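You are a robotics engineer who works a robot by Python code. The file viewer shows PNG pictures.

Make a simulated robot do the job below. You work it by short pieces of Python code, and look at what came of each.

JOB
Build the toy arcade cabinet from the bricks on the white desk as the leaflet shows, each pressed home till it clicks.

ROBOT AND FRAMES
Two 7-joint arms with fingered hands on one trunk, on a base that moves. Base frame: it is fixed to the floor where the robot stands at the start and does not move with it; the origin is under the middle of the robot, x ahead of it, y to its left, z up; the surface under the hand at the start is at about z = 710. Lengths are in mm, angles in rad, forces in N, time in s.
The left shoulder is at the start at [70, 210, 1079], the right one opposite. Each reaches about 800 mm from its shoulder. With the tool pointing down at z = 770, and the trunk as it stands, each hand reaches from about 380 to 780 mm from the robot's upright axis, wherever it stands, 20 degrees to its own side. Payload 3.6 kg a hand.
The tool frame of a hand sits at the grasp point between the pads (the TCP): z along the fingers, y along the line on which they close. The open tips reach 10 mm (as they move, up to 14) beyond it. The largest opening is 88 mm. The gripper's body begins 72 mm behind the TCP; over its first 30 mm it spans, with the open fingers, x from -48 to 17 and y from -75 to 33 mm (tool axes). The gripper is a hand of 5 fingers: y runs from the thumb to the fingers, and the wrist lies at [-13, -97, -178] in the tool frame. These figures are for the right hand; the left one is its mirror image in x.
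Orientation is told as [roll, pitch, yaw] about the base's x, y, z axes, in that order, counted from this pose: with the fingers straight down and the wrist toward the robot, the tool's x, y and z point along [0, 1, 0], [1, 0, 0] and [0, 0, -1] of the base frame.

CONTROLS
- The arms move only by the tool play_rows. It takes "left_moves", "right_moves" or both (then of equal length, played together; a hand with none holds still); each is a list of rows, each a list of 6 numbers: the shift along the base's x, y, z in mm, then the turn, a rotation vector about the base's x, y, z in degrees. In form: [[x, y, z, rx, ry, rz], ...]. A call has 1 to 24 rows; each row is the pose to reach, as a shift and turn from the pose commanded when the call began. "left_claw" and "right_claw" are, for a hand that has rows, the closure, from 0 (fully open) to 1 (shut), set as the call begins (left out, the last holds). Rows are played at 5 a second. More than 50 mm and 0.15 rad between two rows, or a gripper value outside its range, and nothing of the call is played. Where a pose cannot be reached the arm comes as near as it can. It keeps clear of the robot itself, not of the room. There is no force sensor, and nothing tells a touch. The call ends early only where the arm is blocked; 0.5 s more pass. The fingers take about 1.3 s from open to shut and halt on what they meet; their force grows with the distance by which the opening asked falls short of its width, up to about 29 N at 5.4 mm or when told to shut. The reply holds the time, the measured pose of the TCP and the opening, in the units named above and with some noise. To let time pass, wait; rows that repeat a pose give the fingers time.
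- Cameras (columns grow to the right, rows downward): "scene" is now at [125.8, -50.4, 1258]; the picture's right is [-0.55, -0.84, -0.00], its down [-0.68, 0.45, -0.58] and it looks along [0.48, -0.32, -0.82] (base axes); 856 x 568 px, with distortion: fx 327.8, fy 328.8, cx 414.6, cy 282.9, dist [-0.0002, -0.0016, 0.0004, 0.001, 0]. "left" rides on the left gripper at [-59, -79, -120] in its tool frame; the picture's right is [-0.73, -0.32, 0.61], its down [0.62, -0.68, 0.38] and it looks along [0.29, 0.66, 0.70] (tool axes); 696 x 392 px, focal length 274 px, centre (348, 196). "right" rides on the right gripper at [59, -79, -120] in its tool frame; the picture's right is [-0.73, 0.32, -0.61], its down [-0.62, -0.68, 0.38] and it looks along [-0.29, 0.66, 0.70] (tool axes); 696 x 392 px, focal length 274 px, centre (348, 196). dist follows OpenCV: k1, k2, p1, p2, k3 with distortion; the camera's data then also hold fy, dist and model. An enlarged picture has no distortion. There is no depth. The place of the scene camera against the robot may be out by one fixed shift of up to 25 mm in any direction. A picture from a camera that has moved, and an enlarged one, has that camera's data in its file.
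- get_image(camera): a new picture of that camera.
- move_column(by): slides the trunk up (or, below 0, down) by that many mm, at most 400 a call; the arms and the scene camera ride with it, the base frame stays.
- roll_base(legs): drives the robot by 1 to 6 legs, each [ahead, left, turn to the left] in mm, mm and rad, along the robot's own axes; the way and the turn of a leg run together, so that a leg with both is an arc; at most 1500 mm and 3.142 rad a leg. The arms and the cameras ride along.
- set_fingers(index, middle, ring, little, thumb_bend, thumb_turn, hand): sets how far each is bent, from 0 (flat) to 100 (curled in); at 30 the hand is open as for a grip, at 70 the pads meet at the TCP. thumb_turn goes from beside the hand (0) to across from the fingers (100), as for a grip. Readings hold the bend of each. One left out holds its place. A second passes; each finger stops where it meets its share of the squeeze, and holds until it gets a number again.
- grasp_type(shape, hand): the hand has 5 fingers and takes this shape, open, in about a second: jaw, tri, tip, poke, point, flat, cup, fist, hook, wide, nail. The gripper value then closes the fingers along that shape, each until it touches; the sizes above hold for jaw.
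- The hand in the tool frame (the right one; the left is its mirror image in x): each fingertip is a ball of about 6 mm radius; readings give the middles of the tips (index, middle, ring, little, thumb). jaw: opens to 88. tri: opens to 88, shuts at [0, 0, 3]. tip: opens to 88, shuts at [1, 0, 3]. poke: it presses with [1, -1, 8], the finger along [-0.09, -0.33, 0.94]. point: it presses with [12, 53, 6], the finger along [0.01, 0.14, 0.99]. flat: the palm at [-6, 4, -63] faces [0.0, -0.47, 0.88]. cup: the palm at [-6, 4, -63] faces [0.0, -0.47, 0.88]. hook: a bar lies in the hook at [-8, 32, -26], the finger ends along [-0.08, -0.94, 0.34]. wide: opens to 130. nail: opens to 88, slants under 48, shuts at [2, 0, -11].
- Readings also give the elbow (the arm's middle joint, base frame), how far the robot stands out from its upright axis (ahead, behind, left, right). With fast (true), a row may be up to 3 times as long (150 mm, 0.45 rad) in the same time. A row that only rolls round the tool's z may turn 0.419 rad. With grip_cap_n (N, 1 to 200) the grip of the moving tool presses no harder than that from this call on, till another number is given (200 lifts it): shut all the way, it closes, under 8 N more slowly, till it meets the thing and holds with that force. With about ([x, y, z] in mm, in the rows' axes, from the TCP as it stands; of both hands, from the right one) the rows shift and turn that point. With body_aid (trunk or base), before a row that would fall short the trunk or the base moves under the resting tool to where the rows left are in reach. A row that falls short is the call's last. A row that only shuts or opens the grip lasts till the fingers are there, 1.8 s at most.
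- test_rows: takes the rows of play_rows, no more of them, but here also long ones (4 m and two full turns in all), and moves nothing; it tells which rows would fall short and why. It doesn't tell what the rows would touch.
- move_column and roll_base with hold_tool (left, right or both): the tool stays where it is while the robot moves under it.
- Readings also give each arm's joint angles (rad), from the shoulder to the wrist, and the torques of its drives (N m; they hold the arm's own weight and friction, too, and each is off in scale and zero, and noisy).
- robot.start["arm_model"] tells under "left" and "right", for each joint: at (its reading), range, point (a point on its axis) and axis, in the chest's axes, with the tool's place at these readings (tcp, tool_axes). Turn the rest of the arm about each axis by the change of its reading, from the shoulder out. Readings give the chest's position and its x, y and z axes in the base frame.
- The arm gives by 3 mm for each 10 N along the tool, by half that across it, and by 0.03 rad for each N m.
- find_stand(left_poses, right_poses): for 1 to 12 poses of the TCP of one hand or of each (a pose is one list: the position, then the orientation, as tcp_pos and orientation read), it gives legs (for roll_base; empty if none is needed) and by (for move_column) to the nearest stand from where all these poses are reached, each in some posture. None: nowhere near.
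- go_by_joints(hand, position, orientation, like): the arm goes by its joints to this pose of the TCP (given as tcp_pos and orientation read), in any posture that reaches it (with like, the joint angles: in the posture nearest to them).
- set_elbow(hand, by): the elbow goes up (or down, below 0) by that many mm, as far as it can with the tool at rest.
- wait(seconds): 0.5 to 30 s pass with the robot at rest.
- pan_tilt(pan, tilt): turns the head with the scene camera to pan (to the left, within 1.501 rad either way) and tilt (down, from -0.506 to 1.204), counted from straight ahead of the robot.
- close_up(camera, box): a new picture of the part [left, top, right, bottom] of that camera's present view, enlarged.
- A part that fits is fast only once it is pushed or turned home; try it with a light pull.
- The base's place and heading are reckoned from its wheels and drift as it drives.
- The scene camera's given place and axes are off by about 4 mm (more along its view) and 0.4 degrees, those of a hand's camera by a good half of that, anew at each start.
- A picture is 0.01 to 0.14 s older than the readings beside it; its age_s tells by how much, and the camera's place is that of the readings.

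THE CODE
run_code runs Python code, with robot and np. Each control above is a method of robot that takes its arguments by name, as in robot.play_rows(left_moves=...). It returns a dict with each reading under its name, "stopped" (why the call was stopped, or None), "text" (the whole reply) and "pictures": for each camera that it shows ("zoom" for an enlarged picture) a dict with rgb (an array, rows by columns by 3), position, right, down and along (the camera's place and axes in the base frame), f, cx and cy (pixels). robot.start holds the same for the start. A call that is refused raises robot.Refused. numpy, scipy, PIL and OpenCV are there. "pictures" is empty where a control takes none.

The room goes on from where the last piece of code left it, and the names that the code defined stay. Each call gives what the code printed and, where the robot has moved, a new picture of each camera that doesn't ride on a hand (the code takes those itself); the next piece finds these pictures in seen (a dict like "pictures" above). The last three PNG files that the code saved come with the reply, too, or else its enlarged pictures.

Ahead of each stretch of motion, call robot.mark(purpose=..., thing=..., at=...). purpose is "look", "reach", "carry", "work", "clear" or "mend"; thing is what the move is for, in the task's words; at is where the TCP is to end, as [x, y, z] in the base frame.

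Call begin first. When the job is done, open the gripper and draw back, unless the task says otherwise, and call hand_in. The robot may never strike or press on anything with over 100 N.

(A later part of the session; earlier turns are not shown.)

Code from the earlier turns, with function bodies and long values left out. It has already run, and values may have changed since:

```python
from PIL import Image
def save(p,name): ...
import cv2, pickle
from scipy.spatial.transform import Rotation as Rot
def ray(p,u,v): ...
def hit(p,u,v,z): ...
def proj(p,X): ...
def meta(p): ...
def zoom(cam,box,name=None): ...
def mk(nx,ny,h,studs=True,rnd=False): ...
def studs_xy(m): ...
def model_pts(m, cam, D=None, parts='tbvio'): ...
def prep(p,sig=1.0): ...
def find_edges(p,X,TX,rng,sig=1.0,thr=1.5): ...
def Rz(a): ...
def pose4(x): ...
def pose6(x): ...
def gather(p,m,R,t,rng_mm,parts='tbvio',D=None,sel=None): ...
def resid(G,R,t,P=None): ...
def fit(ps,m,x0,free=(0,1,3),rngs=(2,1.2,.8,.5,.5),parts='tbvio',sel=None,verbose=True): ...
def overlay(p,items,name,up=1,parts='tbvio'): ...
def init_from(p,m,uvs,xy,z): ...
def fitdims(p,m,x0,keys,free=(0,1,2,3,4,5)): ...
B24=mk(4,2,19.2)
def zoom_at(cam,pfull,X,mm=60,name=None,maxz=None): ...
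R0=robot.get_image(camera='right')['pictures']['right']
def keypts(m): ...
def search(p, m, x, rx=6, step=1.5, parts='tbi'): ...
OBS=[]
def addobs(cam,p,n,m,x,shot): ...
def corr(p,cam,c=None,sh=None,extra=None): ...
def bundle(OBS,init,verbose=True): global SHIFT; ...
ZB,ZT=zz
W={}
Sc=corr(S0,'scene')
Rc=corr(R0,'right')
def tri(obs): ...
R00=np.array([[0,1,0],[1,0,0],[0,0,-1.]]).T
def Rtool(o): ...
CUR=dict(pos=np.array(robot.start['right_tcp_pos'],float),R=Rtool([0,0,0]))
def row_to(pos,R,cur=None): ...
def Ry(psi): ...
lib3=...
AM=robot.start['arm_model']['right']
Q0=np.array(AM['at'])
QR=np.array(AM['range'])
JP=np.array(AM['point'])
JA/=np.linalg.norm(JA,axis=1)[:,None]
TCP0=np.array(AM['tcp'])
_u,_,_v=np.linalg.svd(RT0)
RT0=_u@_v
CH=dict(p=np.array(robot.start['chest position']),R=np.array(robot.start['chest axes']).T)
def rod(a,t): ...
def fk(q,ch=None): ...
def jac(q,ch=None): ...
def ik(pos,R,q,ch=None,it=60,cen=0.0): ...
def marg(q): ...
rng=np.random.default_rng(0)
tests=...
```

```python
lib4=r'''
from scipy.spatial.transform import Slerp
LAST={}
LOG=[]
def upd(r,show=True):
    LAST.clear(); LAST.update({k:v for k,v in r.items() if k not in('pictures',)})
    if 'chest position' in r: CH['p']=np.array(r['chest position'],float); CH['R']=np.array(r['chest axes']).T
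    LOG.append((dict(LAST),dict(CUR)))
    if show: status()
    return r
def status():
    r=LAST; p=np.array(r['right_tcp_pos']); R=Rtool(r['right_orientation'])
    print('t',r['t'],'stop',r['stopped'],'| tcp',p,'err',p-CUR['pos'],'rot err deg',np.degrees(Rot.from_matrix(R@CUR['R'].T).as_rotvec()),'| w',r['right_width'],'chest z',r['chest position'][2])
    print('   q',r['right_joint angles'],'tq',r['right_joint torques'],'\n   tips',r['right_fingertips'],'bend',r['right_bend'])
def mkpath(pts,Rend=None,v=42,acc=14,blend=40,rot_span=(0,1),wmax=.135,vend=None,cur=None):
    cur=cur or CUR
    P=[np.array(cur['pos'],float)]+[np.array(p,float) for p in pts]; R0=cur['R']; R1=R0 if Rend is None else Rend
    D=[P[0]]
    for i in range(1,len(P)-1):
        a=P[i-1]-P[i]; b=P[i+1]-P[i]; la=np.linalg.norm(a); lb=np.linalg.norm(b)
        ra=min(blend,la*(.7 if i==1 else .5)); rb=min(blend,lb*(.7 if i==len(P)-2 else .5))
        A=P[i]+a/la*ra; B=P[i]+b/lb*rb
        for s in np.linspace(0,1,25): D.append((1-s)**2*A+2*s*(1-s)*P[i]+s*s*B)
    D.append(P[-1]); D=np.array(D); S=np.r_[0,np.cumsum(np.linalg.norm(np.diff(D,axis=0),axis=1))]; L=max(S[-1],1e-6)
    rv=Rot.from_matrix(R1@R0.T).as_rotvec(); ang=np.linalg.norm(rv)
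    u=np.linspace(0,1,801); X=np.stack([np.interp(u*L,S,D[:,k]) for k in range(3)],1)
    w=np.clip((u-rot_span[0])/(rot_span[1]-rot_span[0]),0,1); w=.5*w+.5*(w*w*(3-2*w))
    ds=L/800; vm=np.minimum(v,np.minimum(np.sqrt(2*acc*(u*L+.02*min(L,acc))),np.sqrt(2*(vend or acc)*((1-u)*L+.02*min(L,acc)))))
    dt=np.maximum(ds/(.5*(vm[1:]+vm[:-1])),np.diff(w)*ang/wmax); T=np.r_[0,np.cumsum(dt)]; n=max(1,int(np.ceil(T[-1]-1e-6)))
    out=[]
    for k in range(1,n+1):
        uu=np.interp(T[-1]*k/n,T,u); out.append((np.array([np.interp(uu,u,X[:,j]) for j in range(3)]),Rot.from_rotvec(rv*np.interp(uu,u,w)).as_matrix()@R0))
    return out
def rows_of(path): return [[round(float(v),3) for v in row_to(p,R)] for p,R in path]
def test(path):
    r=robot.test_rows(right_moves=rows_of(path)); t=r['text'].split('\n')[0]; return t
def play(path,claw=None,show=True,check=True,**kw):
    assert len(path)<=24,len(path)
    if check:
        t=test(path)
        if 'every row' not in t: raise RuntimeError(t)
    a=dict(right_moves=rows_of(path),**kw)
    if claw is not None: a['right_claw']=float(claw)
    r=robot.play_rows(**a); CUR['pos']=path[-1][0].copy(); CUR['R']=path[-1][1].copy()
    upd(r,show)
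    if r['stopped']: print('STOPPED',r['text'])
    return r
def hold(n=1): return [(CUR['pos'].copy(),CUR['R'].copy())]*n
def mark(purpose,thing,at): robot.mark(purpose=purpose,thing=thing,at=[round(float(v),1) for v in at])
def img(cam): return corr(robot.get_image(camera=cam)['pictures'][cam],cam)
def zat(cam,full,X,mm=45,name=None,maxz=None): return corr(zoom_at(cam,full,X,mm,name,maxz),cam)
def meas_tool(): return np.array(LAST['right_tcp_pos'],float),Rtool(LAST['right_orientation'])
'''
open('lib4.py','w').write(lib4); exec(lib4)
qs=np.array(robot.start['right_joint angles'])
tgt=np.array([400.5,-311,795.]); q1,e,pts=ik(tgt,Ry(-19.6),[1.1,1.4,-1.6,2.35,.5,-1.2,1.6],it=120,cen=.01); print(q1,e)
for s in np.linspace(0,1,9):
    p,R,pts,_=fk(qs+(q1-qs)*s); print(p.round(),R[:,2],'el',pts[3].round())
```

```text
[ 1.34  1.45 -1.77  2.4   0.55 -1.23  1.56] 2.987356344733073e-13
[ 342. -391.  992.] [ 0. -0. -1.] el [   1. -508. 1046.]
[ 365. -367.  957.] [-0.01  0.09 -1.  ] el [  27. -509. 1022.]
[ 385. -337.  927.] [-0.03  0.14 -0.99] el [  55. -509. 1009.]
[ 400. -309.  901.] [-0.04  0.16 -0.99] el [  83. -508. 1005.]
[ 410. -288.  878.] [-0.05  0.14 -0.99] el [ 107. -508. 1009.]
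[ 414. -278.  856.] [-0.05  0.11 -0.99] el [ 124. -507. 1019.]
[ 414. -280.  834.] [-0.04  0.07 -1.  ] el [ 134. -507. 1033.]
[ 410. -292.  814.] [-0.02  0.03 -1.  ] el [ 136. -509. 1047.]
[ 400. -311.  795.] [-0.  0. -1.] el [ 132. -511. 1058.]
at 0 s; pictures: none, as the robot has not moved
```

```python
mark('reach','first blue 2x4 brick',[400.5,-311,736])
r=robot.grasp_type(shape='tri',hand='right'); upd(r)
r=robot.go_by_joints(hand='right',position=[400.5,-311,795],orientation=[0,0,float(np.radians(-19.6))],like=[float(v) for v in q1])
CUR['pos']=tgt.copy(); CUR['R']=Ry(-19.6); upd(r); print(r['text'])
Rc=img('right'); overlay(Rc,[tuple(v) for v in W.values()],'a.png',2,'t')
zoom('scene',[490,80,610,160],'b.png');
```

```text
t 0.9 stop None | tcp [ 343.9 -394.7  990.2] err [ 0.1 -0.4  0.1] rot err deg [ 0.17  0.17 -0.06] | w 86.5 chest z 1079.1
   q [-1.112, 1.225, 1.585, 2.379, 1.497, -1.414, 0.468] tq [1.91, 3.64, 4.5, -0.14, -0.22, 0.67, 0.02] 
   tips [[7.0, 48.4, 2.3], [-7.0, 50.5, 2.2], [-20.8, -6.7, -42.4], [-31.6, -6.4, -46.8], [0.3, -49.9, 0.7]] bend [31.0, 30.0, 92.0, 92.0, 30.0, 97.0]
t 5.8 stop None | tcp [ 400.3 -311.4  793.7] err [-0.2 -0.4 -1.3] rot err deg [ 0.16 -0.24  0.29] | w 86.5 chest z 1078.8
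   q [1.185, 1.456, -1.609, 2.416, 0.546, -1.239, 1.541] tq [6.0, 1.96, 4.56, 1.61, -0.34, 0.05, 0.04] 
   tips [[7.0, 48.4, 2.3], [-7.0, 50.5, 2.2], [-20.8, -6.7, -46.9], [-31.2, -7.1, -52.3], [0.3, -49.9, 0.7]] bend [31.0, 30.0, 95.0, 96.0, 30.0, 97.0]
t: 5.8
left_tcp_pos: [562.3, -82.6, 1118.6]
left_orientation: [0.004, 0.005, -0.001]
left_width: 87.5
left_shape: jaw
left_bend: [30.0, 30.0, 30.0, 30.0, 30.0, 97.0]
left_fingertips: [[-5.3, 48.8, 1.0], [8.2, 50.0, 2.9], [23.2, 50.5, -0.4], [36.2, 47.8, -16.4], [-0.6, -50.2, 0.5]]
left_joint angles: [2.18, 0.012, -1.726, 1.183, 1.595, -1.414, 1.171]
left_joint torques: [19.63, 2.17, 5.6, -3.01, -0.32, 0.28, 0.08]
left_elbow: [324.9, 181.6, 1251.0]
right_tcp_pos: [400.3, -311.4, 793.7]
right_orientation: [0.004, -0.003, -0.337]
right_width: 86.5
right_shape: tri
right_bend: [31.0, 30.0, 95.0, 96.0, 30.0, 97.0]
right_fingertips: [[7.0, 48.4, 2.3], [-7.0, 50.5, 2.2], [-20.8, -6.7, -46.9], [-31.2, -7.1, -52.3], [0.3, -49.9, 0.7]]
right_joint angles: [1.185, 1.456, -1.609, 2.416, 0.546, -1.239, 1.541]
right_joint torques: [6.0, 1.96, 4.56, 1.61, -0.34, 0.05, 0.04]
right_elbow: [127.4, -511.7, 1053.2]
trunk travel left (down, up): [-615.0, 325.0]
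robot x, y, heading: [3.0, -1.2, -0.004]
stands out: [626.0, 267.0, 267.0, 578.0]
chest position: [2.3, -1.1, 1078.8]
chest axes: [[1.0, 0.0, -0.0024], [0.0, 1.0, 0.0016], [0.0024, -0.0016, 1.0]]
head pan, tilt: [-0.579, 0.953]
at 6 s; pictures: scene, a.png, b.png
```

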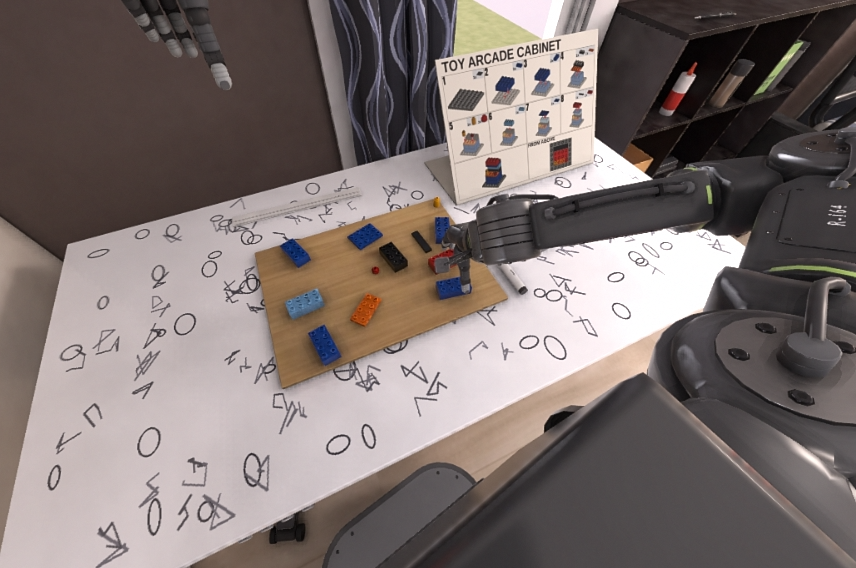

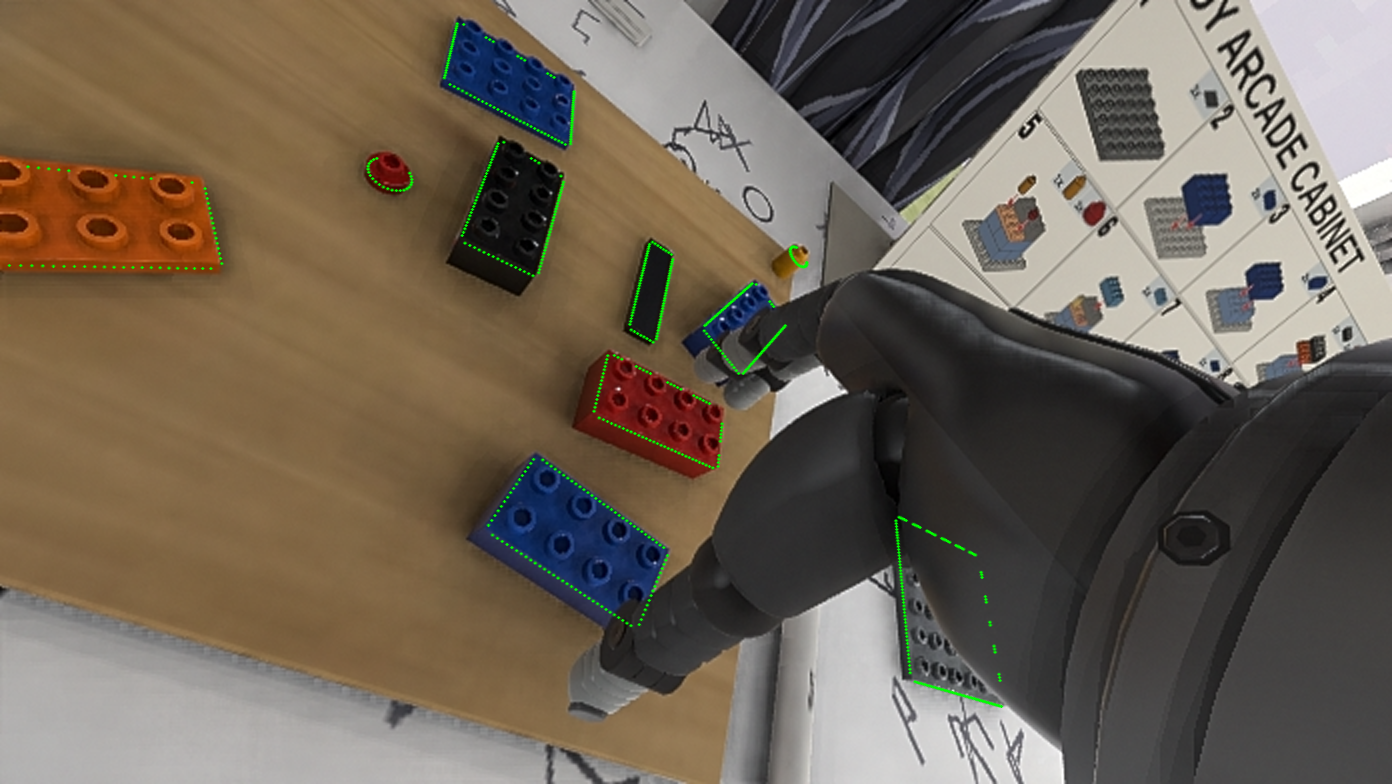

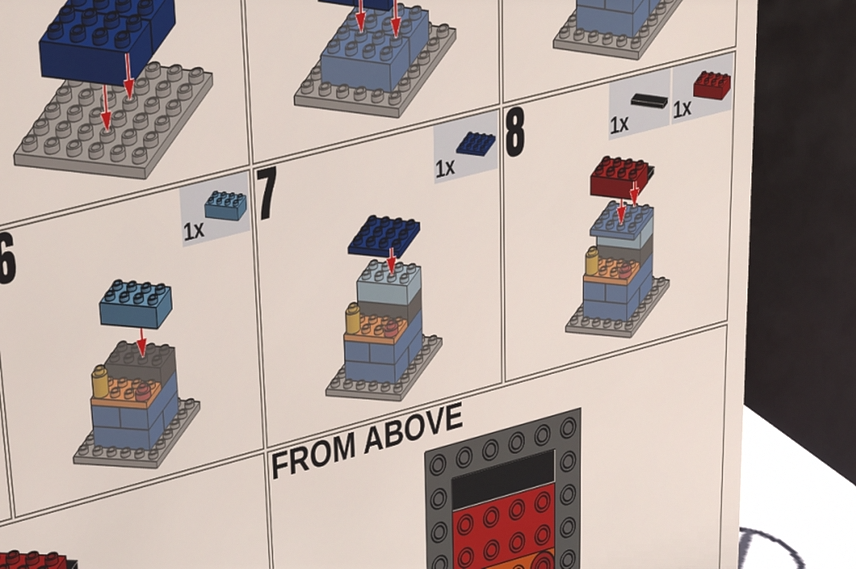

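```python
def observe(cam,full,names,shot,free=(0,1,2,3),sel=None,add=True,mm=42):
    out={}
    for n in names:
        m,x=W[n]; p=zat(cam,full,x[:3],mm)
        print(cam,n,end=' '); y=fit(p,m,x,free=free,rngs=(2,1.5,1,.7,.5,.4),sel=sel); print('     d',y[:3]-x[:3],np.degrees(y[3]-x[3]).round(2))
        if add:
            R,t=pose6(y); OBS.append(dict(cam=cam,p=p['nom'],n=n,m=m,uv=proj(p,keypts(m)@R.T+t),shot=shot))
        out[n]=(p,y)
    return out
o=observe('right',Rc,['b3','red','black','bp','orange','tile'],'r1')
def rebundle():
    global ZB,ZT
    O,zz=bundle(OBS,{n:v[1] for n,v in W.items()}); ZB,ZT=zz
    for n,y in O.items():
        if n in DONE: continue
        m=W[n][0]; W[n][1]=np.array([y[0],y[1],(ZT if n.startswith('plate') else ZB)+m['h'],y[2],0,0]); print(n,W[n][1][:3],np.degrees(y[2]).round(2))
DONE=set()
rebundle()
def tips_world():
    p,R=meas_tool(); return np.array(LAST['right_fingertips'])@R.T+p
def drawtips(p,im,up=1):
    for T in tips_world():
        u,v=proj(p,T)[0]; d=T-p['position']; d/=np.linalg.norm(d); a=np.cross(d,[0,0,1.]); a/=np.linalg.norm(a); b=np.cross(d,a)
        for t in np.arange(0,6.28,.2):
            u,v=proj(p,T+6*(a*np.cos(t)+b*np.sin(t)))[0]
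            if abs(u)<4000 and abs(v)<4000: cv2.circle(im,(int((u+.5)*up),int((v+.5)*up)),1,(255,0,0),-1)
    return im
Rc=img('right'); Sc=img('scene'); T=tips_world()
ims=[]
for X in (T[0],T[4]):
    p=zat('right',Rc,X,15); ims.append(drawtips(p,p['rgb'].copy()))
Image.fromarray(np.vstack(ims)).save('a.png')
p=zat('scene',Sc,CUR['pos'],40); Image.fromarray(drawtips(p,p['rgb'].copy())).save('b.png')
```

```text
right b3 fit [ 400.69 -310.46  737.3 ] yaw [-109.7    0.     0. ] n 341 med px 0.31 in 0.96 px/mm [np.float64(4.7)]
     d [0.14 0.66 1.61] -0.1
right red fit [ 463.75 -337.11  737.25] yaw [-93.34   0.     0.  ] n 338 med px 0.34 in 0.87 px/mm [np.float64(4.7)]
     d [0.16 0.52 1.56] -0.01
right black fit [ 533.55 -253.31  737.03] yaw [0.35 0.   0.  ] n 350 med px 0.28 in 0.91 px/mm [np.float64(4.7)]
     d [0.66 0.46 1.35] -0.14
right bp fit [ 623.69 -235.26  724.77] yaw [-81.81   0.     0.  ] n 440 med px 0.26 in 0.89 px/mm [np.float64(4.7)]
     d [0.08 0.36 1.88] -0.13
right orange fit [ 456.22 -145.16  725.07] yaw [-58.88   0.     0.  ] n 195 med px 0.24 in 0.86 px/mm [np.float64(4.7)]
     d [0.17 0.43 2.18] -0.12
right tile fit [ 541.45 -330.67  723.41] yaw [-4.17  0.    0.  ] n 129 med px 0.32 in 0.95 px/mm [np.float64(4.7)]
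     d [ 1.35 -0.1   0.53] -0.1
scene [-0.36 -0.27  0.66] [0.11 0.05 0.55]
right [-0.89 -0.8   1.1 ] [ 0.02 -0.06  0.07]
left [ 0.4  -1.34 -2.27] [-0.05 -0.07 -0.3 ]
shift [11.76  2.38 -0.88] z board,table [716.84 708.31]
rms px [0.25, 0.19, 0.22, 0.21, 0.21, 0.19, 0.3, 0.15, 0.17, 0.26, 0.14, 0.18, 0.1, 0.17, 0.12, 0.34, 0.2, 0.19, 0.11, 0.15, 0.12, 0.19, 0.07, 0.12, 0.22, 0.14, 0.22, 0.38]
{'l0': [0.01, -0.04, -0.03, -0.01, -0.01, -0.03], 'r0': [0.32, -0.37, -0.6, -0.01, -0.01, 0.06], 'r1': [-0.36, 0.33, 0.64, 0.02, 0.01, -0.05], 's0': [-0.0, -0.0, 0.0, 0.0, 0.0, 0.02]}
b1 [660.02 -86.9  736.04] 9.64
b2 [430.84 -49.74 736.04] -1.0
b3 [ 401.52 -311.32  736.04] -109.61
b4 [ 538.32 -385.4   736.04] -33.46
black [ 533.89 -253.98  736.04] 0.47
bp [ 624.64 -235.84  723.24] -81.68
lb [528.9  -54.48 736.04] -94.83
orange [ 457.02 -145.85  723.24] -58.77
plate [ 422.33 -576.12  714.71] -3.79
red [ 464.56 -337.85  736.04] -93.29
tile [ 541.24 -330.8   723.24] -4.16
at 6 s; pictures: a.png, b.png
```

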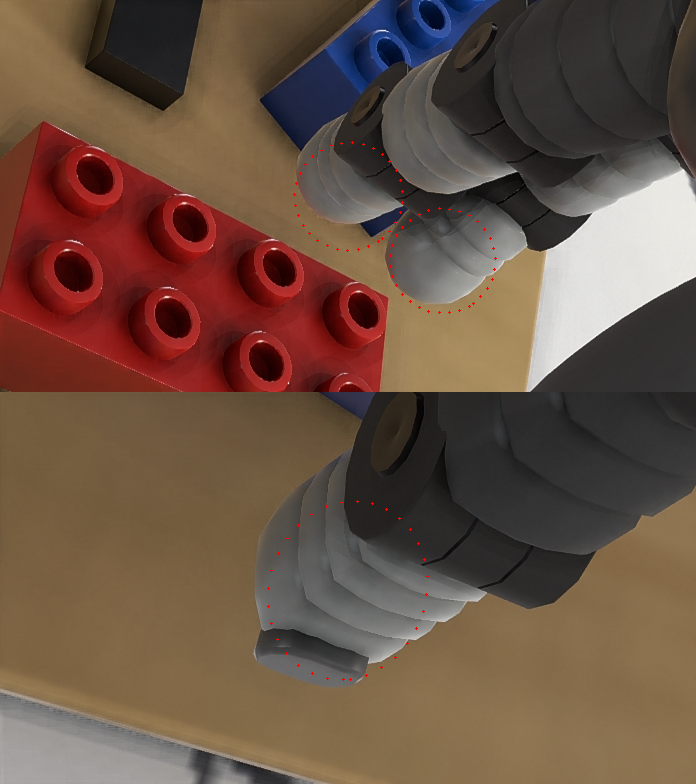

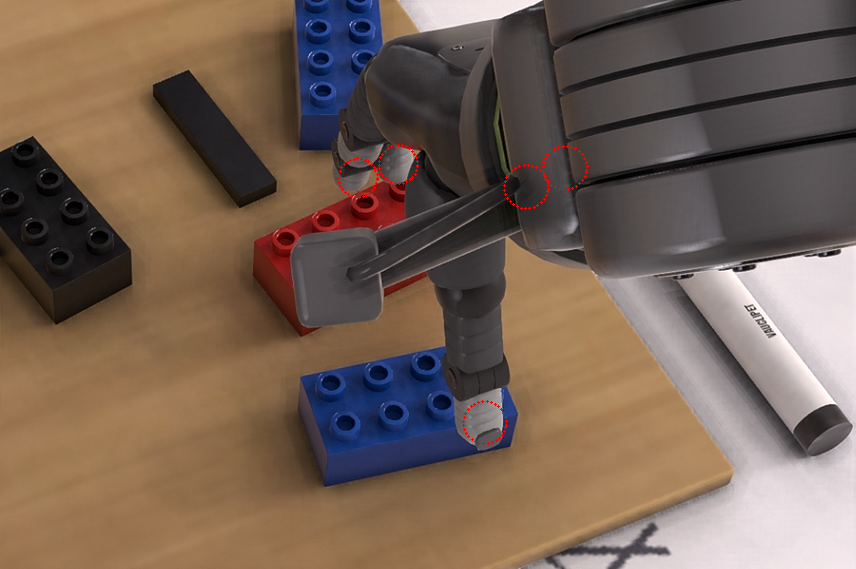

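```python
x=W['b3'][1]; g=np.array([x[0]-.5,x[1]+.3,737.0])
mark('reach','first blue 2x4 brick',g)
path=mkpath([g],Ry(-19.6),v=14,acc=6); print(len(path))
play(path,claw=.47)
Rc=img('right'); p=zat('right',Rc,x[:3],45); y=fit(p,B24,x,free=(0,1,2,3)); Image.fromarray(drawtips(p,overlay(p,[(B24,y)],None,2),2)).save('a.png')
print(tips_world())
```

```text
7
t 7.5 stop None | tcp [ 401.1 -310.6  737.1] err [0.08 0.42 0.1 ] rot err deg [ 0.31 -0.17  0.29] | w 46.8 chest z 1077.9
   q [1.178, 1.377, -1.803, 2.314, 0.363, -1.154, 1.672] tq [5.58, 2.12, 4.12, 1.65, -0.47, 0.12, 0.08] 
   tips [[6.7, 29.0, 3.6], [-6.4, 29.8, 3.1], [-20.8, -6.7, -46.9], [-30.7, -6.1, -51.9], [0.3, -29.7, 1.7]] bend [49.0, 48.0, 95.0, 96.0, 49.0, 100.0]
fit [ 401.02 -311.98  736.2 ] yaw [-109.61    0.      0.  ] n 177 med px 0.57 in 0.64 px/mm [np.float64(4.4)]
[[ 430.69 -313.85  733.57]
 [ 427.12 -326.48  733.99]
 [ 387.76 -328.26  783.87]
 [ 385.04 -337.83  788.81]
 [ 373.17 -300.49  735.37]]
at 8 s; pictures: scene, a.png
```

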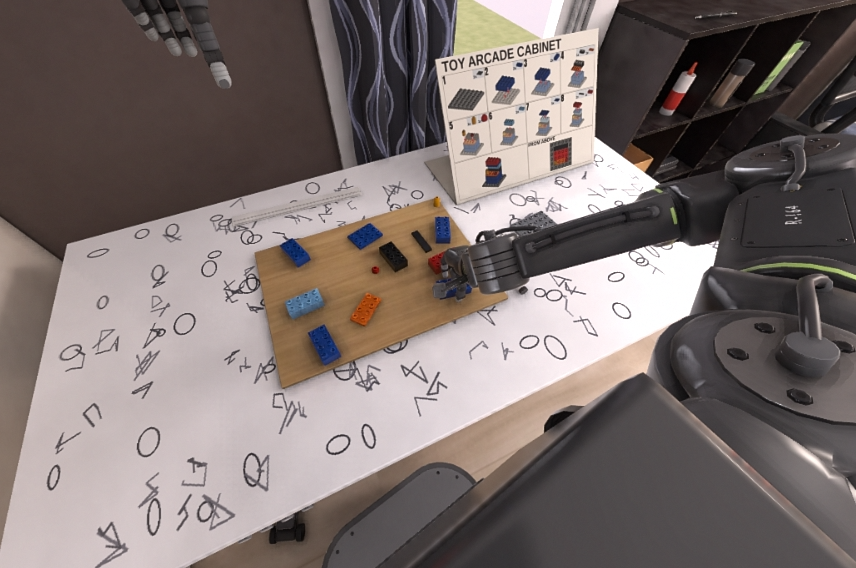

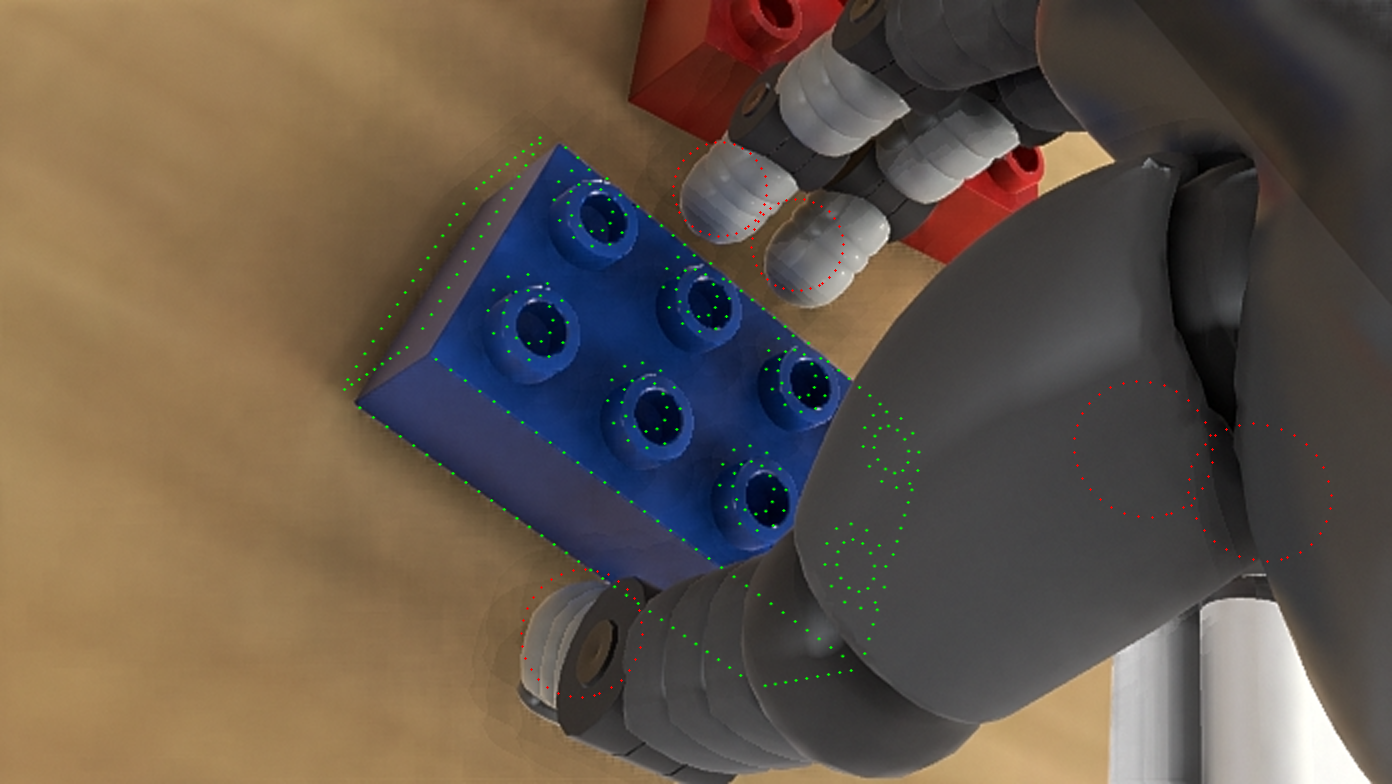

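```python
Image.fromarray(cv2.resize(Rc['rgb'],None,fx=2,fy=2,interpolation=cv2.INTER_CUBIC)).save('b.png')
def hue_sel(col):
    def sel(P,K,X,p):
        hsv=cv2.cvtColor(np.asarray(p['rgb']).astype('uint8'),cv2.COLOR_RGB2HSV).astype(int); H,S,V=hsv[...,0],hsv[...,1],hsv[...,2]
        m={'blue':(H>100)&(H<135)&(S>90),'red':((H<6)|(H>170))&(S>130),'orange':(H>5)&(H<16)&(S>190),'lb':(H>92)&(H<115)&(S>50),'yel':(H>14)&(H<28)&(S>180)}[col]
        m=cv2.morphologyEx(m.astype('uint8'),cv2.MORPH_OPEN,np.ones((3,3))); m=cv2.dilate(m,np.ones((11,11)))
        uv=np.round(proj(p,X)).astype(int); uv[:,0]=np.clip(uv[:,0],0,m.shape[1]-1); uv[:,1]=np.clip(uv[:,1],0,m.shape[0]-1)
        return m[uv[:,1],uv[:,0]]>0
    return sel
y=search(p,B24,x,4,.5); print(y[:3]-x[:3]); y=fit(p,B24,y,free=(0,1,2,3),rngs=(1,.7,.5,.4),sel=hue_sel('blue')); y6=fit(p,B24,y,free=(0,1,2,3,4,5),rngs=(.7,.5,.4),sel=hue_sel('blue'))
overlay(p,[(B24,y6)],'a.png',2); print(p['position'],Rc['position'],p['age_s'],meas_tool()[0])
```

```text
[-1.  -2.5  0. ]
fit [ 400.09 -313.59  736.62] yaw [-109.67    0.      0.  ] n 226 med px 0.39 in 0.93 px/mm [np.float64(4.4)]
fit [ 400.13 -313.66  736.55] yaw [-109.75   -0.42   -0.28] n 228 med px 0.32 in 0.95 px/mm [np.float64(4.4)]
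[ 344.9  -231.35  856.5 ] [ 344.9  -231.35  856.5 ] 0.046 [ 401.1 -310.6  737.1]
at 8 s; pictures: b.png, a.png
```

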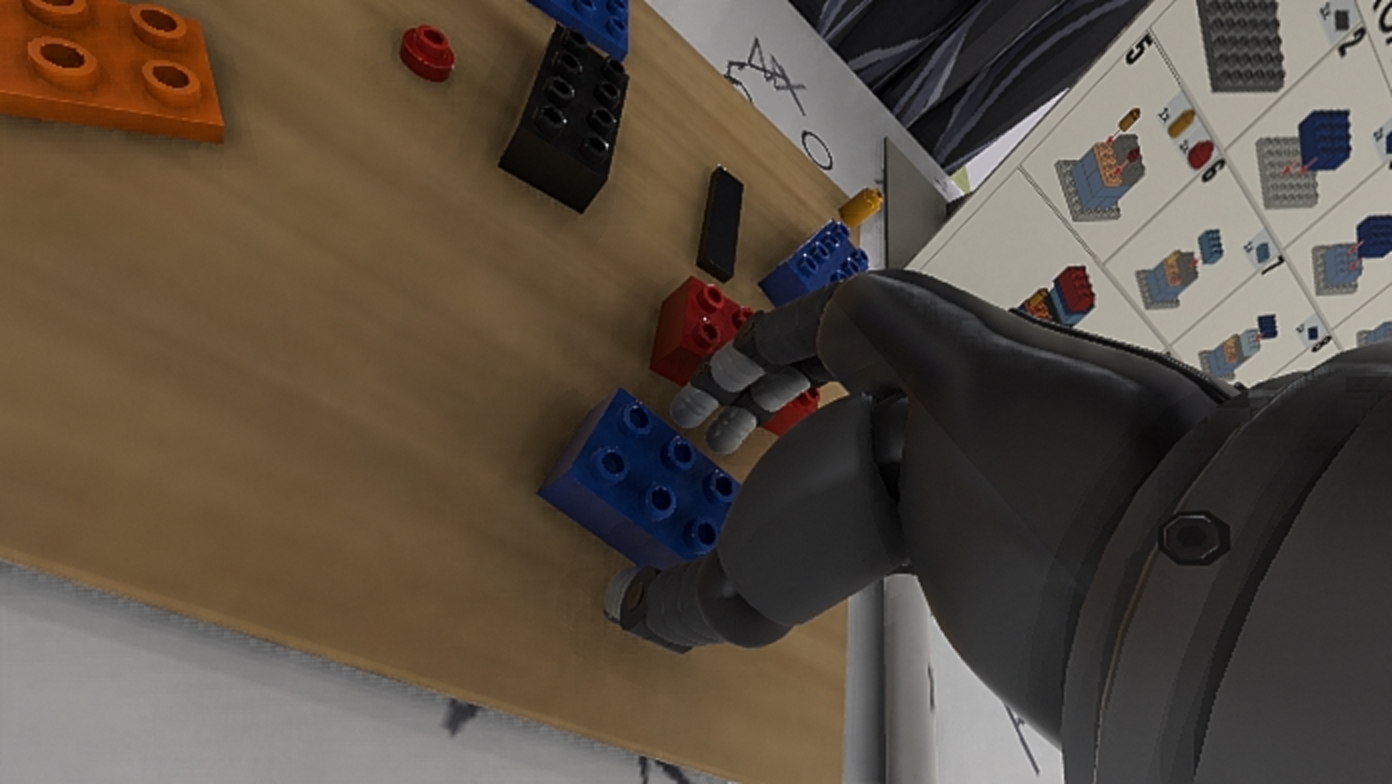

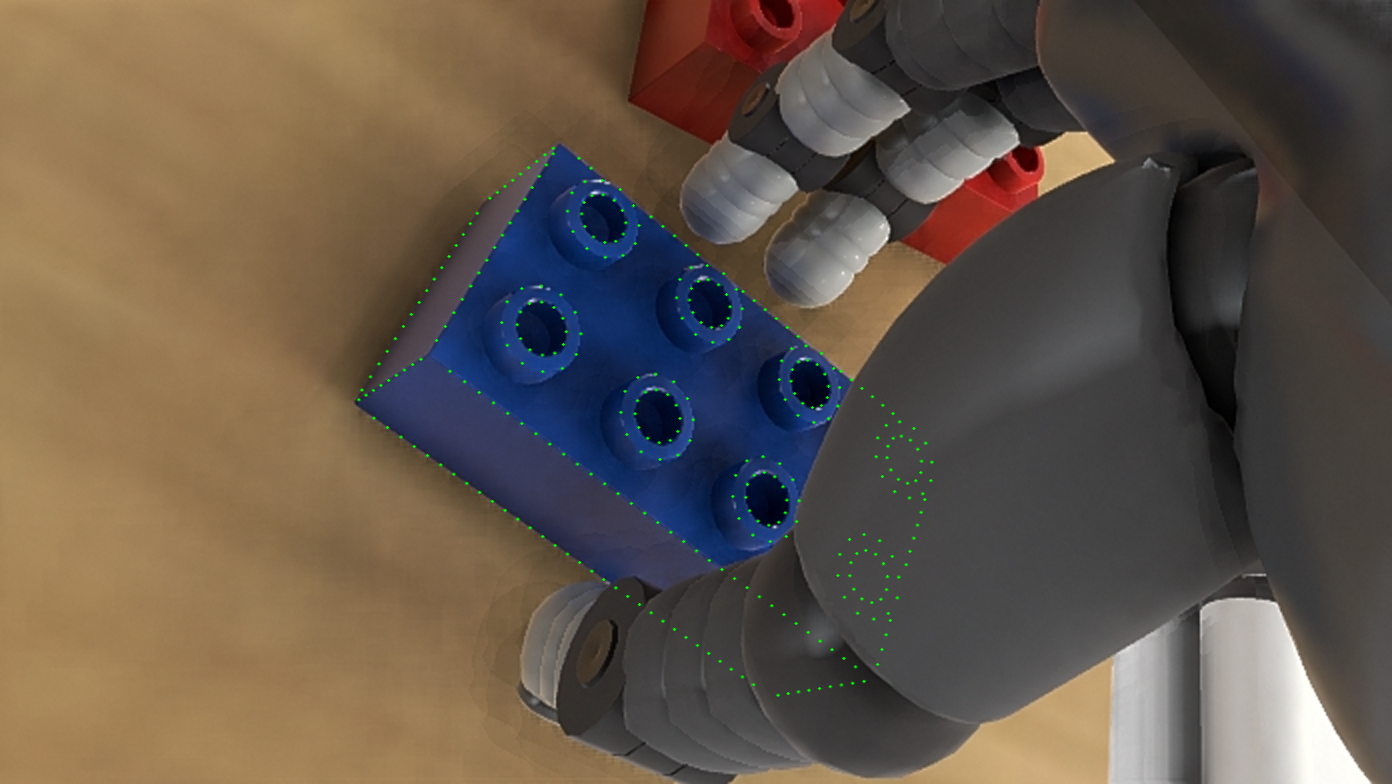

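```python
for n in ['black','orange','red']:
    m,xx=W[n]; pp=zat('right',Rc,xx[:3],42); yy=search(pp,m,xx,5,.7); yy=fit(pp,m,yy,free=(0,1,2,3),rngs=(1,.7,.5,.4)); print(n,yy[:3]-xx[:3])
Sc=img('scene'); print(Sc['position'],Sc['nom'])
for n in ['black','orange','lb']:
    m,xx=W[n]; pp=zat('scene',Sc,xx[:3],42); yy=search(pp,m,xx,5,.7); yy=fit(pp,m,yy,free=(0,1,3),rngs=(1,.7,.5,.4)); print(n,yy[:3]-xx[:3])
pp=zat('scene',Sc,x[:3],42); Image.fromarray(drawtips(pp,overlay(pp,[(B24,x)],None,1),1)).save('a.png')
print(fk(LAST['right_joint angles'])[0]-meas_tool()[0], [fk(l[0]['right_joint angles'],dict(p=np.array(l[0]['chest position']),R=np.array(l[0]['chest axes']).T))[0]-l[0]['right_tcp_pos'] for l in LOG])
```

```text
fit [ 533.18 -256.35  735.94] yaw [0.46 0.   0.  ] n 346 med px 0.37 in 0.89 px/mm [np.float64(4.6)]
black [-0.71 -2.37 -0.1 ]
fit [ 455.58 -148.02  723.63] yaw [-58.76   0.     0.  ] n 131 med px 0.17 in 0.86 px/mm [np.float64(4.7)]
orange [-1.44 -2.18  0.39]
fit [ 464.18 -340.81  735.68] yaw [-93.24   0.     0.  ] n 217 med px 0.43 in 0.79 px/mm [np.float64(4.6)]
red [-0.39 -2.97 -0.36]
[ 138.96  -47.74 1255.44] {'position': array([ 126.5,  -50.1, 1256.7]), 'right': array([-0.55, -0.84,  0.  ]), 'down': array([-0.68,  0.45, -0.58]), 'along': array([ 0.48, -0.32, -0.82]), 'f': 327.8, 'cx': 414.6, 'cy': 282.9}
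fit [ 533.77 -253.73  736.04] yaw [0.38 0.   0.  ] n 355 med px 0.24 in 0.96 px/mm [np.float64(2.9)]
black [-0.12  0.25  0.  ]
fit [ 457.1  -145.63  723.24] yaw [-58.77   0.     0.  ] n 340 med px 0.23 in 0.96 px/mm [np.float64(3.2)]
orange [0.08 0.21 0.  ]
fit [528.91 -54.28 736.04] yaw [-94.76   0.     0.  ] n 323 med px 0.26 in 0.91 px/mm [np.float64(3.2)]
lb [0.01 0.21 0.  ]
[-3.07  1.59  1.43] [array([-2.35,  2.87,  1.6 ]), array([-1.06,  2.31,  3.3 ]), array([-3.07,  1.59,  1.43])]
at 8 s; pictures: a.png
```

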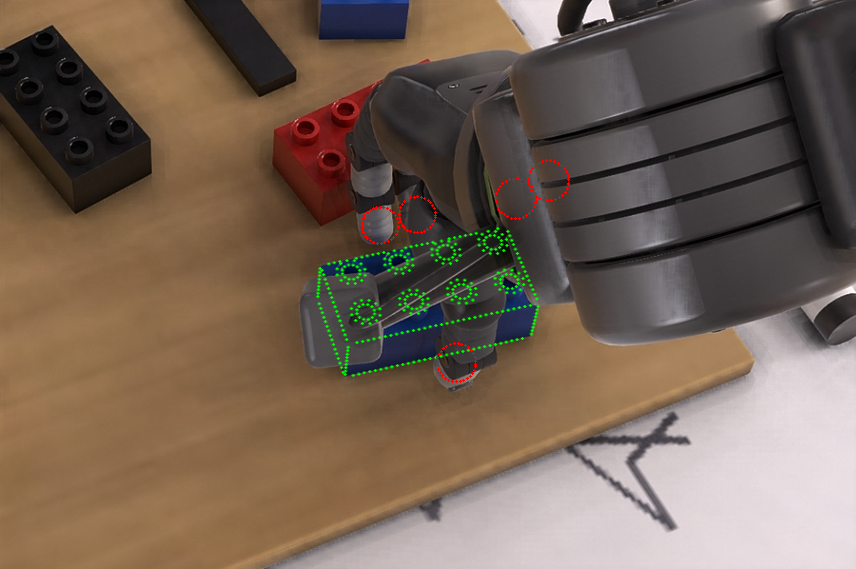

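```python
def cam_in_tool(pn,rd):
    p=np.array(rd['right_tcp_pos']);R=Rtool(rd['right_orientation']); A=np.stack([pn['right'],pn['down'],pn['along']],1)
    return R.T@(pn['position']-p),R.T@A
np.set_printoptions(precision=4)
for pn,rd in ((R0,robot.start),([o for o in OBS if o['shot']=='r1'][0]['p'],LOG[1][0]),(Rc['nom'],LAST)):
    t,A=cam_in_tool(pn,rd); print(t,A.T.ravel())
for i in range(3):
    r=robot.get_image(camera='right'); pp=r['pictures']['right']; print(pp['position'],pp['along'],pp['age_s'])
np.set_printoptions(precision=2)
Rc2=img('right'); p2=zat('right',Rc2,x[:3],45); fit(p2,B24,y,free=(0,1,2,3),rngs=(1,.7,.5,.4),sel=hue_sel('blue'))
print(meta(p2['nom']), meta(Rc2['nom']))
```

```text
[  58.6773  -80.0159 -118.885 ] [-0.7245  0.3227 -0.609  -0.6254 -0.6793  0.384  -0.2898  0.6591  0.694 ]
[  59.0894  -78.5507 -121.7008] [-0.7283  0.3217 -0.605  -0.6208 -0.6836  0.3839 -0.29    0.6552  0.6976]
[  56.1097  -80.1067 -120.1457] [-0.7259  0.3228 -0.6073 -0.6225 -0.6839  0.3806 -0.2925  0.6543  0.6973]
[ 343.7 -231.8  857.5] [ 0.5228 -0.4887 -0.6984] 0.046
[ 343.7 -231.8  857.5] [ 0.5228 -0.4887 -0.6984] 0.046
[ 343.7 -231.8  857.5] [ 0.5228 -0.4887 -0.6984] 0.046
fit [ 400.08 -313.59  736.62] yaw [-109.66    0.      0.  ] n 225 med px 0.39 in 0.94 px/mm [np.float64(4.4)]
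{'position': array([ 343.7, -231.8,  857.5]), 'right': array([ 0.06, -0.8 ,  0.6 ]), 'down': array([-0.85, -0.36, -0.39]), 'along': array([ 0.52, -0.49, -0.7 ]), 'f': 665.8, 'cx': 371.3, 'cy': 78.2} {'position': array([ 343.7, -231.8,  857.5]), 'right': array([ 0.06, -0.8 ,  0.6 ]), 'down': array([-0.85, -0.36, -0.39]), 'along': array([ 0.52, -0.49, -0.7 ]), 'f': 274.3, 'cx': 348.0, 'cy': 196.0}
at 8 s; pictures: 101_zoom.png
```

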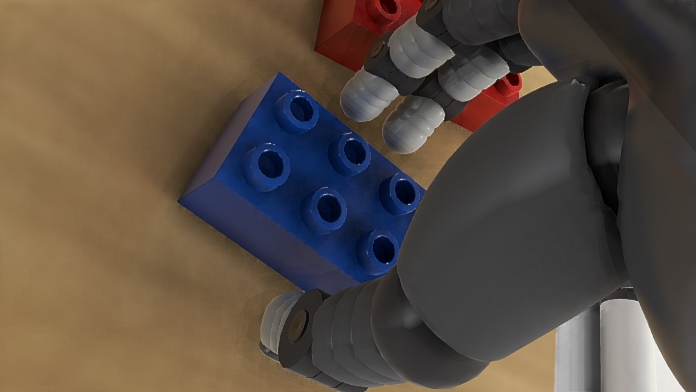

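```python
_A=np.mean([cam_in_tool(pn,rd)[1] for pn,rd in ((R0,robot.start),([o for o in OBS if o['shot']=='r1'][0]['p'],LOG[1][0]),(Rc['nom'],LAST))],0); _u,_,_v=np.linalg.svd(_A); MA=_u@_v; MT=np.array([59,-79,-120.])
def from_tcp(p,rd,side='right'):
    t=np.array(rd[side+'_tcp_pos'],float);R=Rtool(rd[side+'_orientation']); q=dict(p)
    if side=='right': A=R@MA; q['position']=t+R@MT
    else:
        Mx=np.diag([-1,1,1.]); A=R@(Mx@MA@Mx); q['position']=t+R@(Mx@MT)
    q['right'],q['down'],q['along']=A.T; return q
for o in OBS:
    if o['shot']=='r0': o['p']=from_tcp(o['p'],robot.start)
    if o['shot']=='l0': o['p']=from_tcp(o['p'],robot.start,'left')
    if o['shot']=='r1': o['p']=from_tcp(o['p'],LOG[1][0])
def img(cam):
    p=robot.get_image(camera=cam)['pictures'][cam]
    return corr(from_tcp(p,LAST) if cam=='right' else p,cam)
def zat(cam,full,X,mm=45,name=None,maxz=None):
    p=zoom_at(cam,full,X,mm,name,maxz)
    return corr(from_tcp(p,LAST) if cam=='right' else p,cam)
rebundle()
Rc=img('right')
o=observe('right',Rc,['b3'],'r2',sel=hue_sel('blue')); o2=observe('right',Rc,['black','orange'],'r2')
rebundle()
```

```text
scene [-0.43 -0.23  0.62] [0.11 0.06 0.52]
right [-2.01 -1.52  0.21] [ 0.09 -0.07  0.05]
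left [-0.87  0.53 -1.77] [-0.03 -0.11 -0.31]
shift [11.74  4.13 -1.11] z board,table [716.56 708.26]
rms px [0.24, 0.19, 0.2, 0.21, 0.2, 0.19, 0.29, 0.14, 0.17, 0.26, 0.15, 0.15, 0.1, 0.18, 0.11, 0.35, 0.18, 0.26, 0.08, 0.17, 0.11, 0.2, 0.1, 0.12, 0.23, 0.17, 0.24, 0.35]
{'l0': [-0.03, 0.02, -0.02, -0.0, -0.01, -0.03], 'r0': [-0.38, 0.35, 0.1, 0.09, 0.06, -0.08], 'r1': [0.3, -0.43, -0.09, -0.07, -0.07, 0.09], 's0': [-0.0, -0.0, 0.0, 0.0, 0.0, 0.02]}
b1 [659.87 -85.08 735.76] 9.66
b2 [430.71 -47.98 735.76] -0.98
b3 [ 401.52 -309.62  735.76] -109.58
b4 [ 538.38 -383.68  735.76] -33.44
black [ 533.87 -252.21  735.76] 0.5
bp [ 624.58 -234.02  722.96] -81.65
lb [528.77 -52.68 735.76] -94.8
orange [ 456.92 -144.08  722.96] -58.74
plate [ 422.35 -574.33  714.66] -3.77
red [ 464.59 -336.13  735.76] -93.26
tile [ 541.28 -329.04  722.96] -4.13
right b3 fit [ 402.63 -309.38  737.  ] yaw [-109.58    0.      0.  ] n 227 med px 0.4 in 0.91 px/mm [np.float64(4.7)]
     d [1.11 0.24 1.24] -0.0
right black fit [ 535.52 -251.86  736.73] yaw [0.54 0.   0.  ] n 349 med px 0.34 in 0.91 px/mm [np.float64(4.7)]
     d [1.65 0.35 0.97] 0.04
right orange fit [ 457.71 -143.84  724.29] yaw [-58.6   0.    0. ] n 129 med px 0.18 in 0.88 px/mm [np.float64(4.7)]
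     d [0.78 0.25 1.34] 0.14
scene [-0.41 -0.26  0.66] [0.12 0.04 0.52]
right [-1.5  -1.1   0.88] [ 0.06 -0.07  0.07]
left [-0.59 -0.16 -1.85] [-0.01 -0.12 -0.33]
shift [12.14  3.24 -0.97] z board,table [716.77 708.37]
rms px [0.25, 0.19, 0.21, 0.21, 0.21, 0.19, 0.3, 0.15, 0.19, 0.27, 0.16, 0.16, 0.1, 0.16, 0.1, 0.33, 0.18, 0.24, 0.09, 0.17, 0.11, 0.22, 0.12, 0.13, 0.21, 0.19, 0.22, 0.34, 0.11, 0.33, 0.12]
{'l0': [-0.02, -0.01, -0.03, -0.0, -0.01, -0.03], 'r0': [-0.13, 0.08, -0.08, 0.14, 0.06, -0.09], 'r1': [0.53, -1.09, -0.21, -0.03, -0.07, 0.07], 'r2': [-0.37, 0.56, 0.33, -0.06, -0.0, 0.02], 's0': [-0.0, -0.0, 0.0, 0.0, 0.0, 0.02]}
b1 [660.45 -85.8  735.97] 9.67
b2 [431.24 -48.77 735.97] -0.97
b3 [ 402.11 -310.38  735.97] -109.59
b4 [ 538.98 -384.41  735.97] -33.42
black [ 534.46 -252.96  735.97] 0.5
bp [ 625.18 -234.76  723.17] -81.64
lb [529.32 -53.45 735.97] -94.79
orange [ 457.47 -144.87  723.17] -58.72
plate [ 423.04 -575.13  714.77] -3.76
red [ 465.18 -336.89  735.97] -93.25
tile [ 541.89 -329.8   723.17] -4.12
at 8 s; pictures: 103_zoom.png, 104_zoom.png, 105_zoom.png
```

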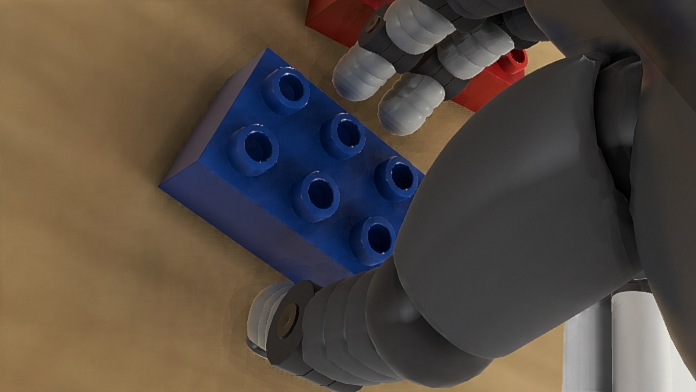

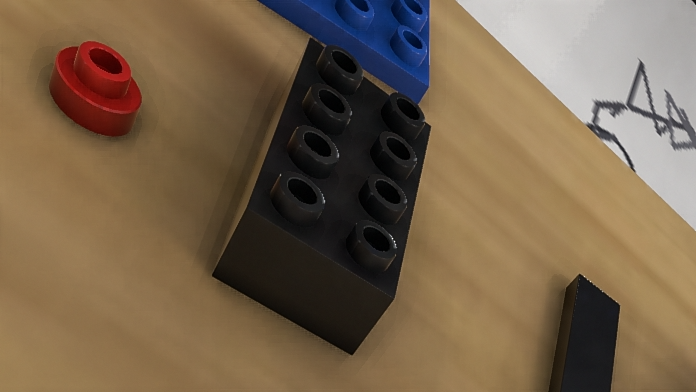

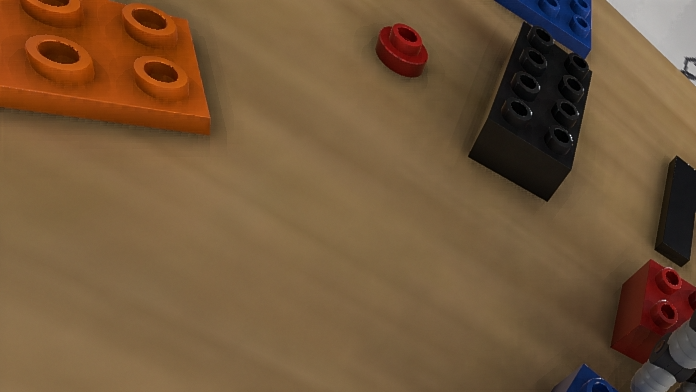

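```python
g=np.array([401.9,-310.4,732.6])
mark('reach','first blue 2x4 brick',g)
play([(g,CUR['R'])],show=False)
play(hold(1),claw=1.0)
Rc=img('right'); x=W['b3'][1]; p=zat('right',Rc,x[:3],45); y=search(p,B24,x,3,.5); y=fit(p,B24,y,free=(0,1,2,3,4,5),rngs=(1.5,1,.7,.5,.4),sel=hue_sel('blue')); Image.fromarray(drawtips(p,overlay(p,[(B24,y)],None,2),2)).save('a.png')
def to_tool(x):
    R,t=pose6(x); p,Rt=meas_tool(); return Rt.T@R,Rt.T@(t-p)
print(to_tool(y)); print(tips_world())
```

```text
t 9.6 stop None | tcp [ 400.9 -311.3  733.9] err [-1.  -0.9  1.3] rot err deg [ 0.16 -0.24  0.29] | w 22.0 chest z 1077.9
   q [1.171, 1.368, -1.805, 2.302, 0.354, -1.148, 1.679] tq [5.84, 2.23, 4.37, 1.92, -0.39, 0.08, 0.03] 
   tips [[8.9, 16.6, 2.8], [-8.5, 18.0, 3.1], [-20.5, -5.7, -48.4], [-30.4, -5.4, -54.4], [0.1, -20.9, 2.0]] bend [60.0, 60.0, 97.0, 98.0, 59.0, 100.0]
fit [ 401.04 -311.01  737.57] yaw [-107.32   -0.87   -0.2 ] n 192 med px 0.26 in 0.94 px/mm [np.float64(4.4)]
(array([[-1.  ,  0.03,  0.02],
       [ 0.03,  1.  , -0.01],
       [-0.02, -0.  , -1.  ]]), array([ 0.33,  0.05, -3.67]))
[[ 419.52 -308.38  731.19]
 [ 415.09 -325.27  730.82]
 [ 388.54 -328.9   782.2 ]
 [ 385.53 -338.36  788.16]
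 [ 381.22 -304.29  731.84]]
at 10 s; pictures: scene, a.png
```

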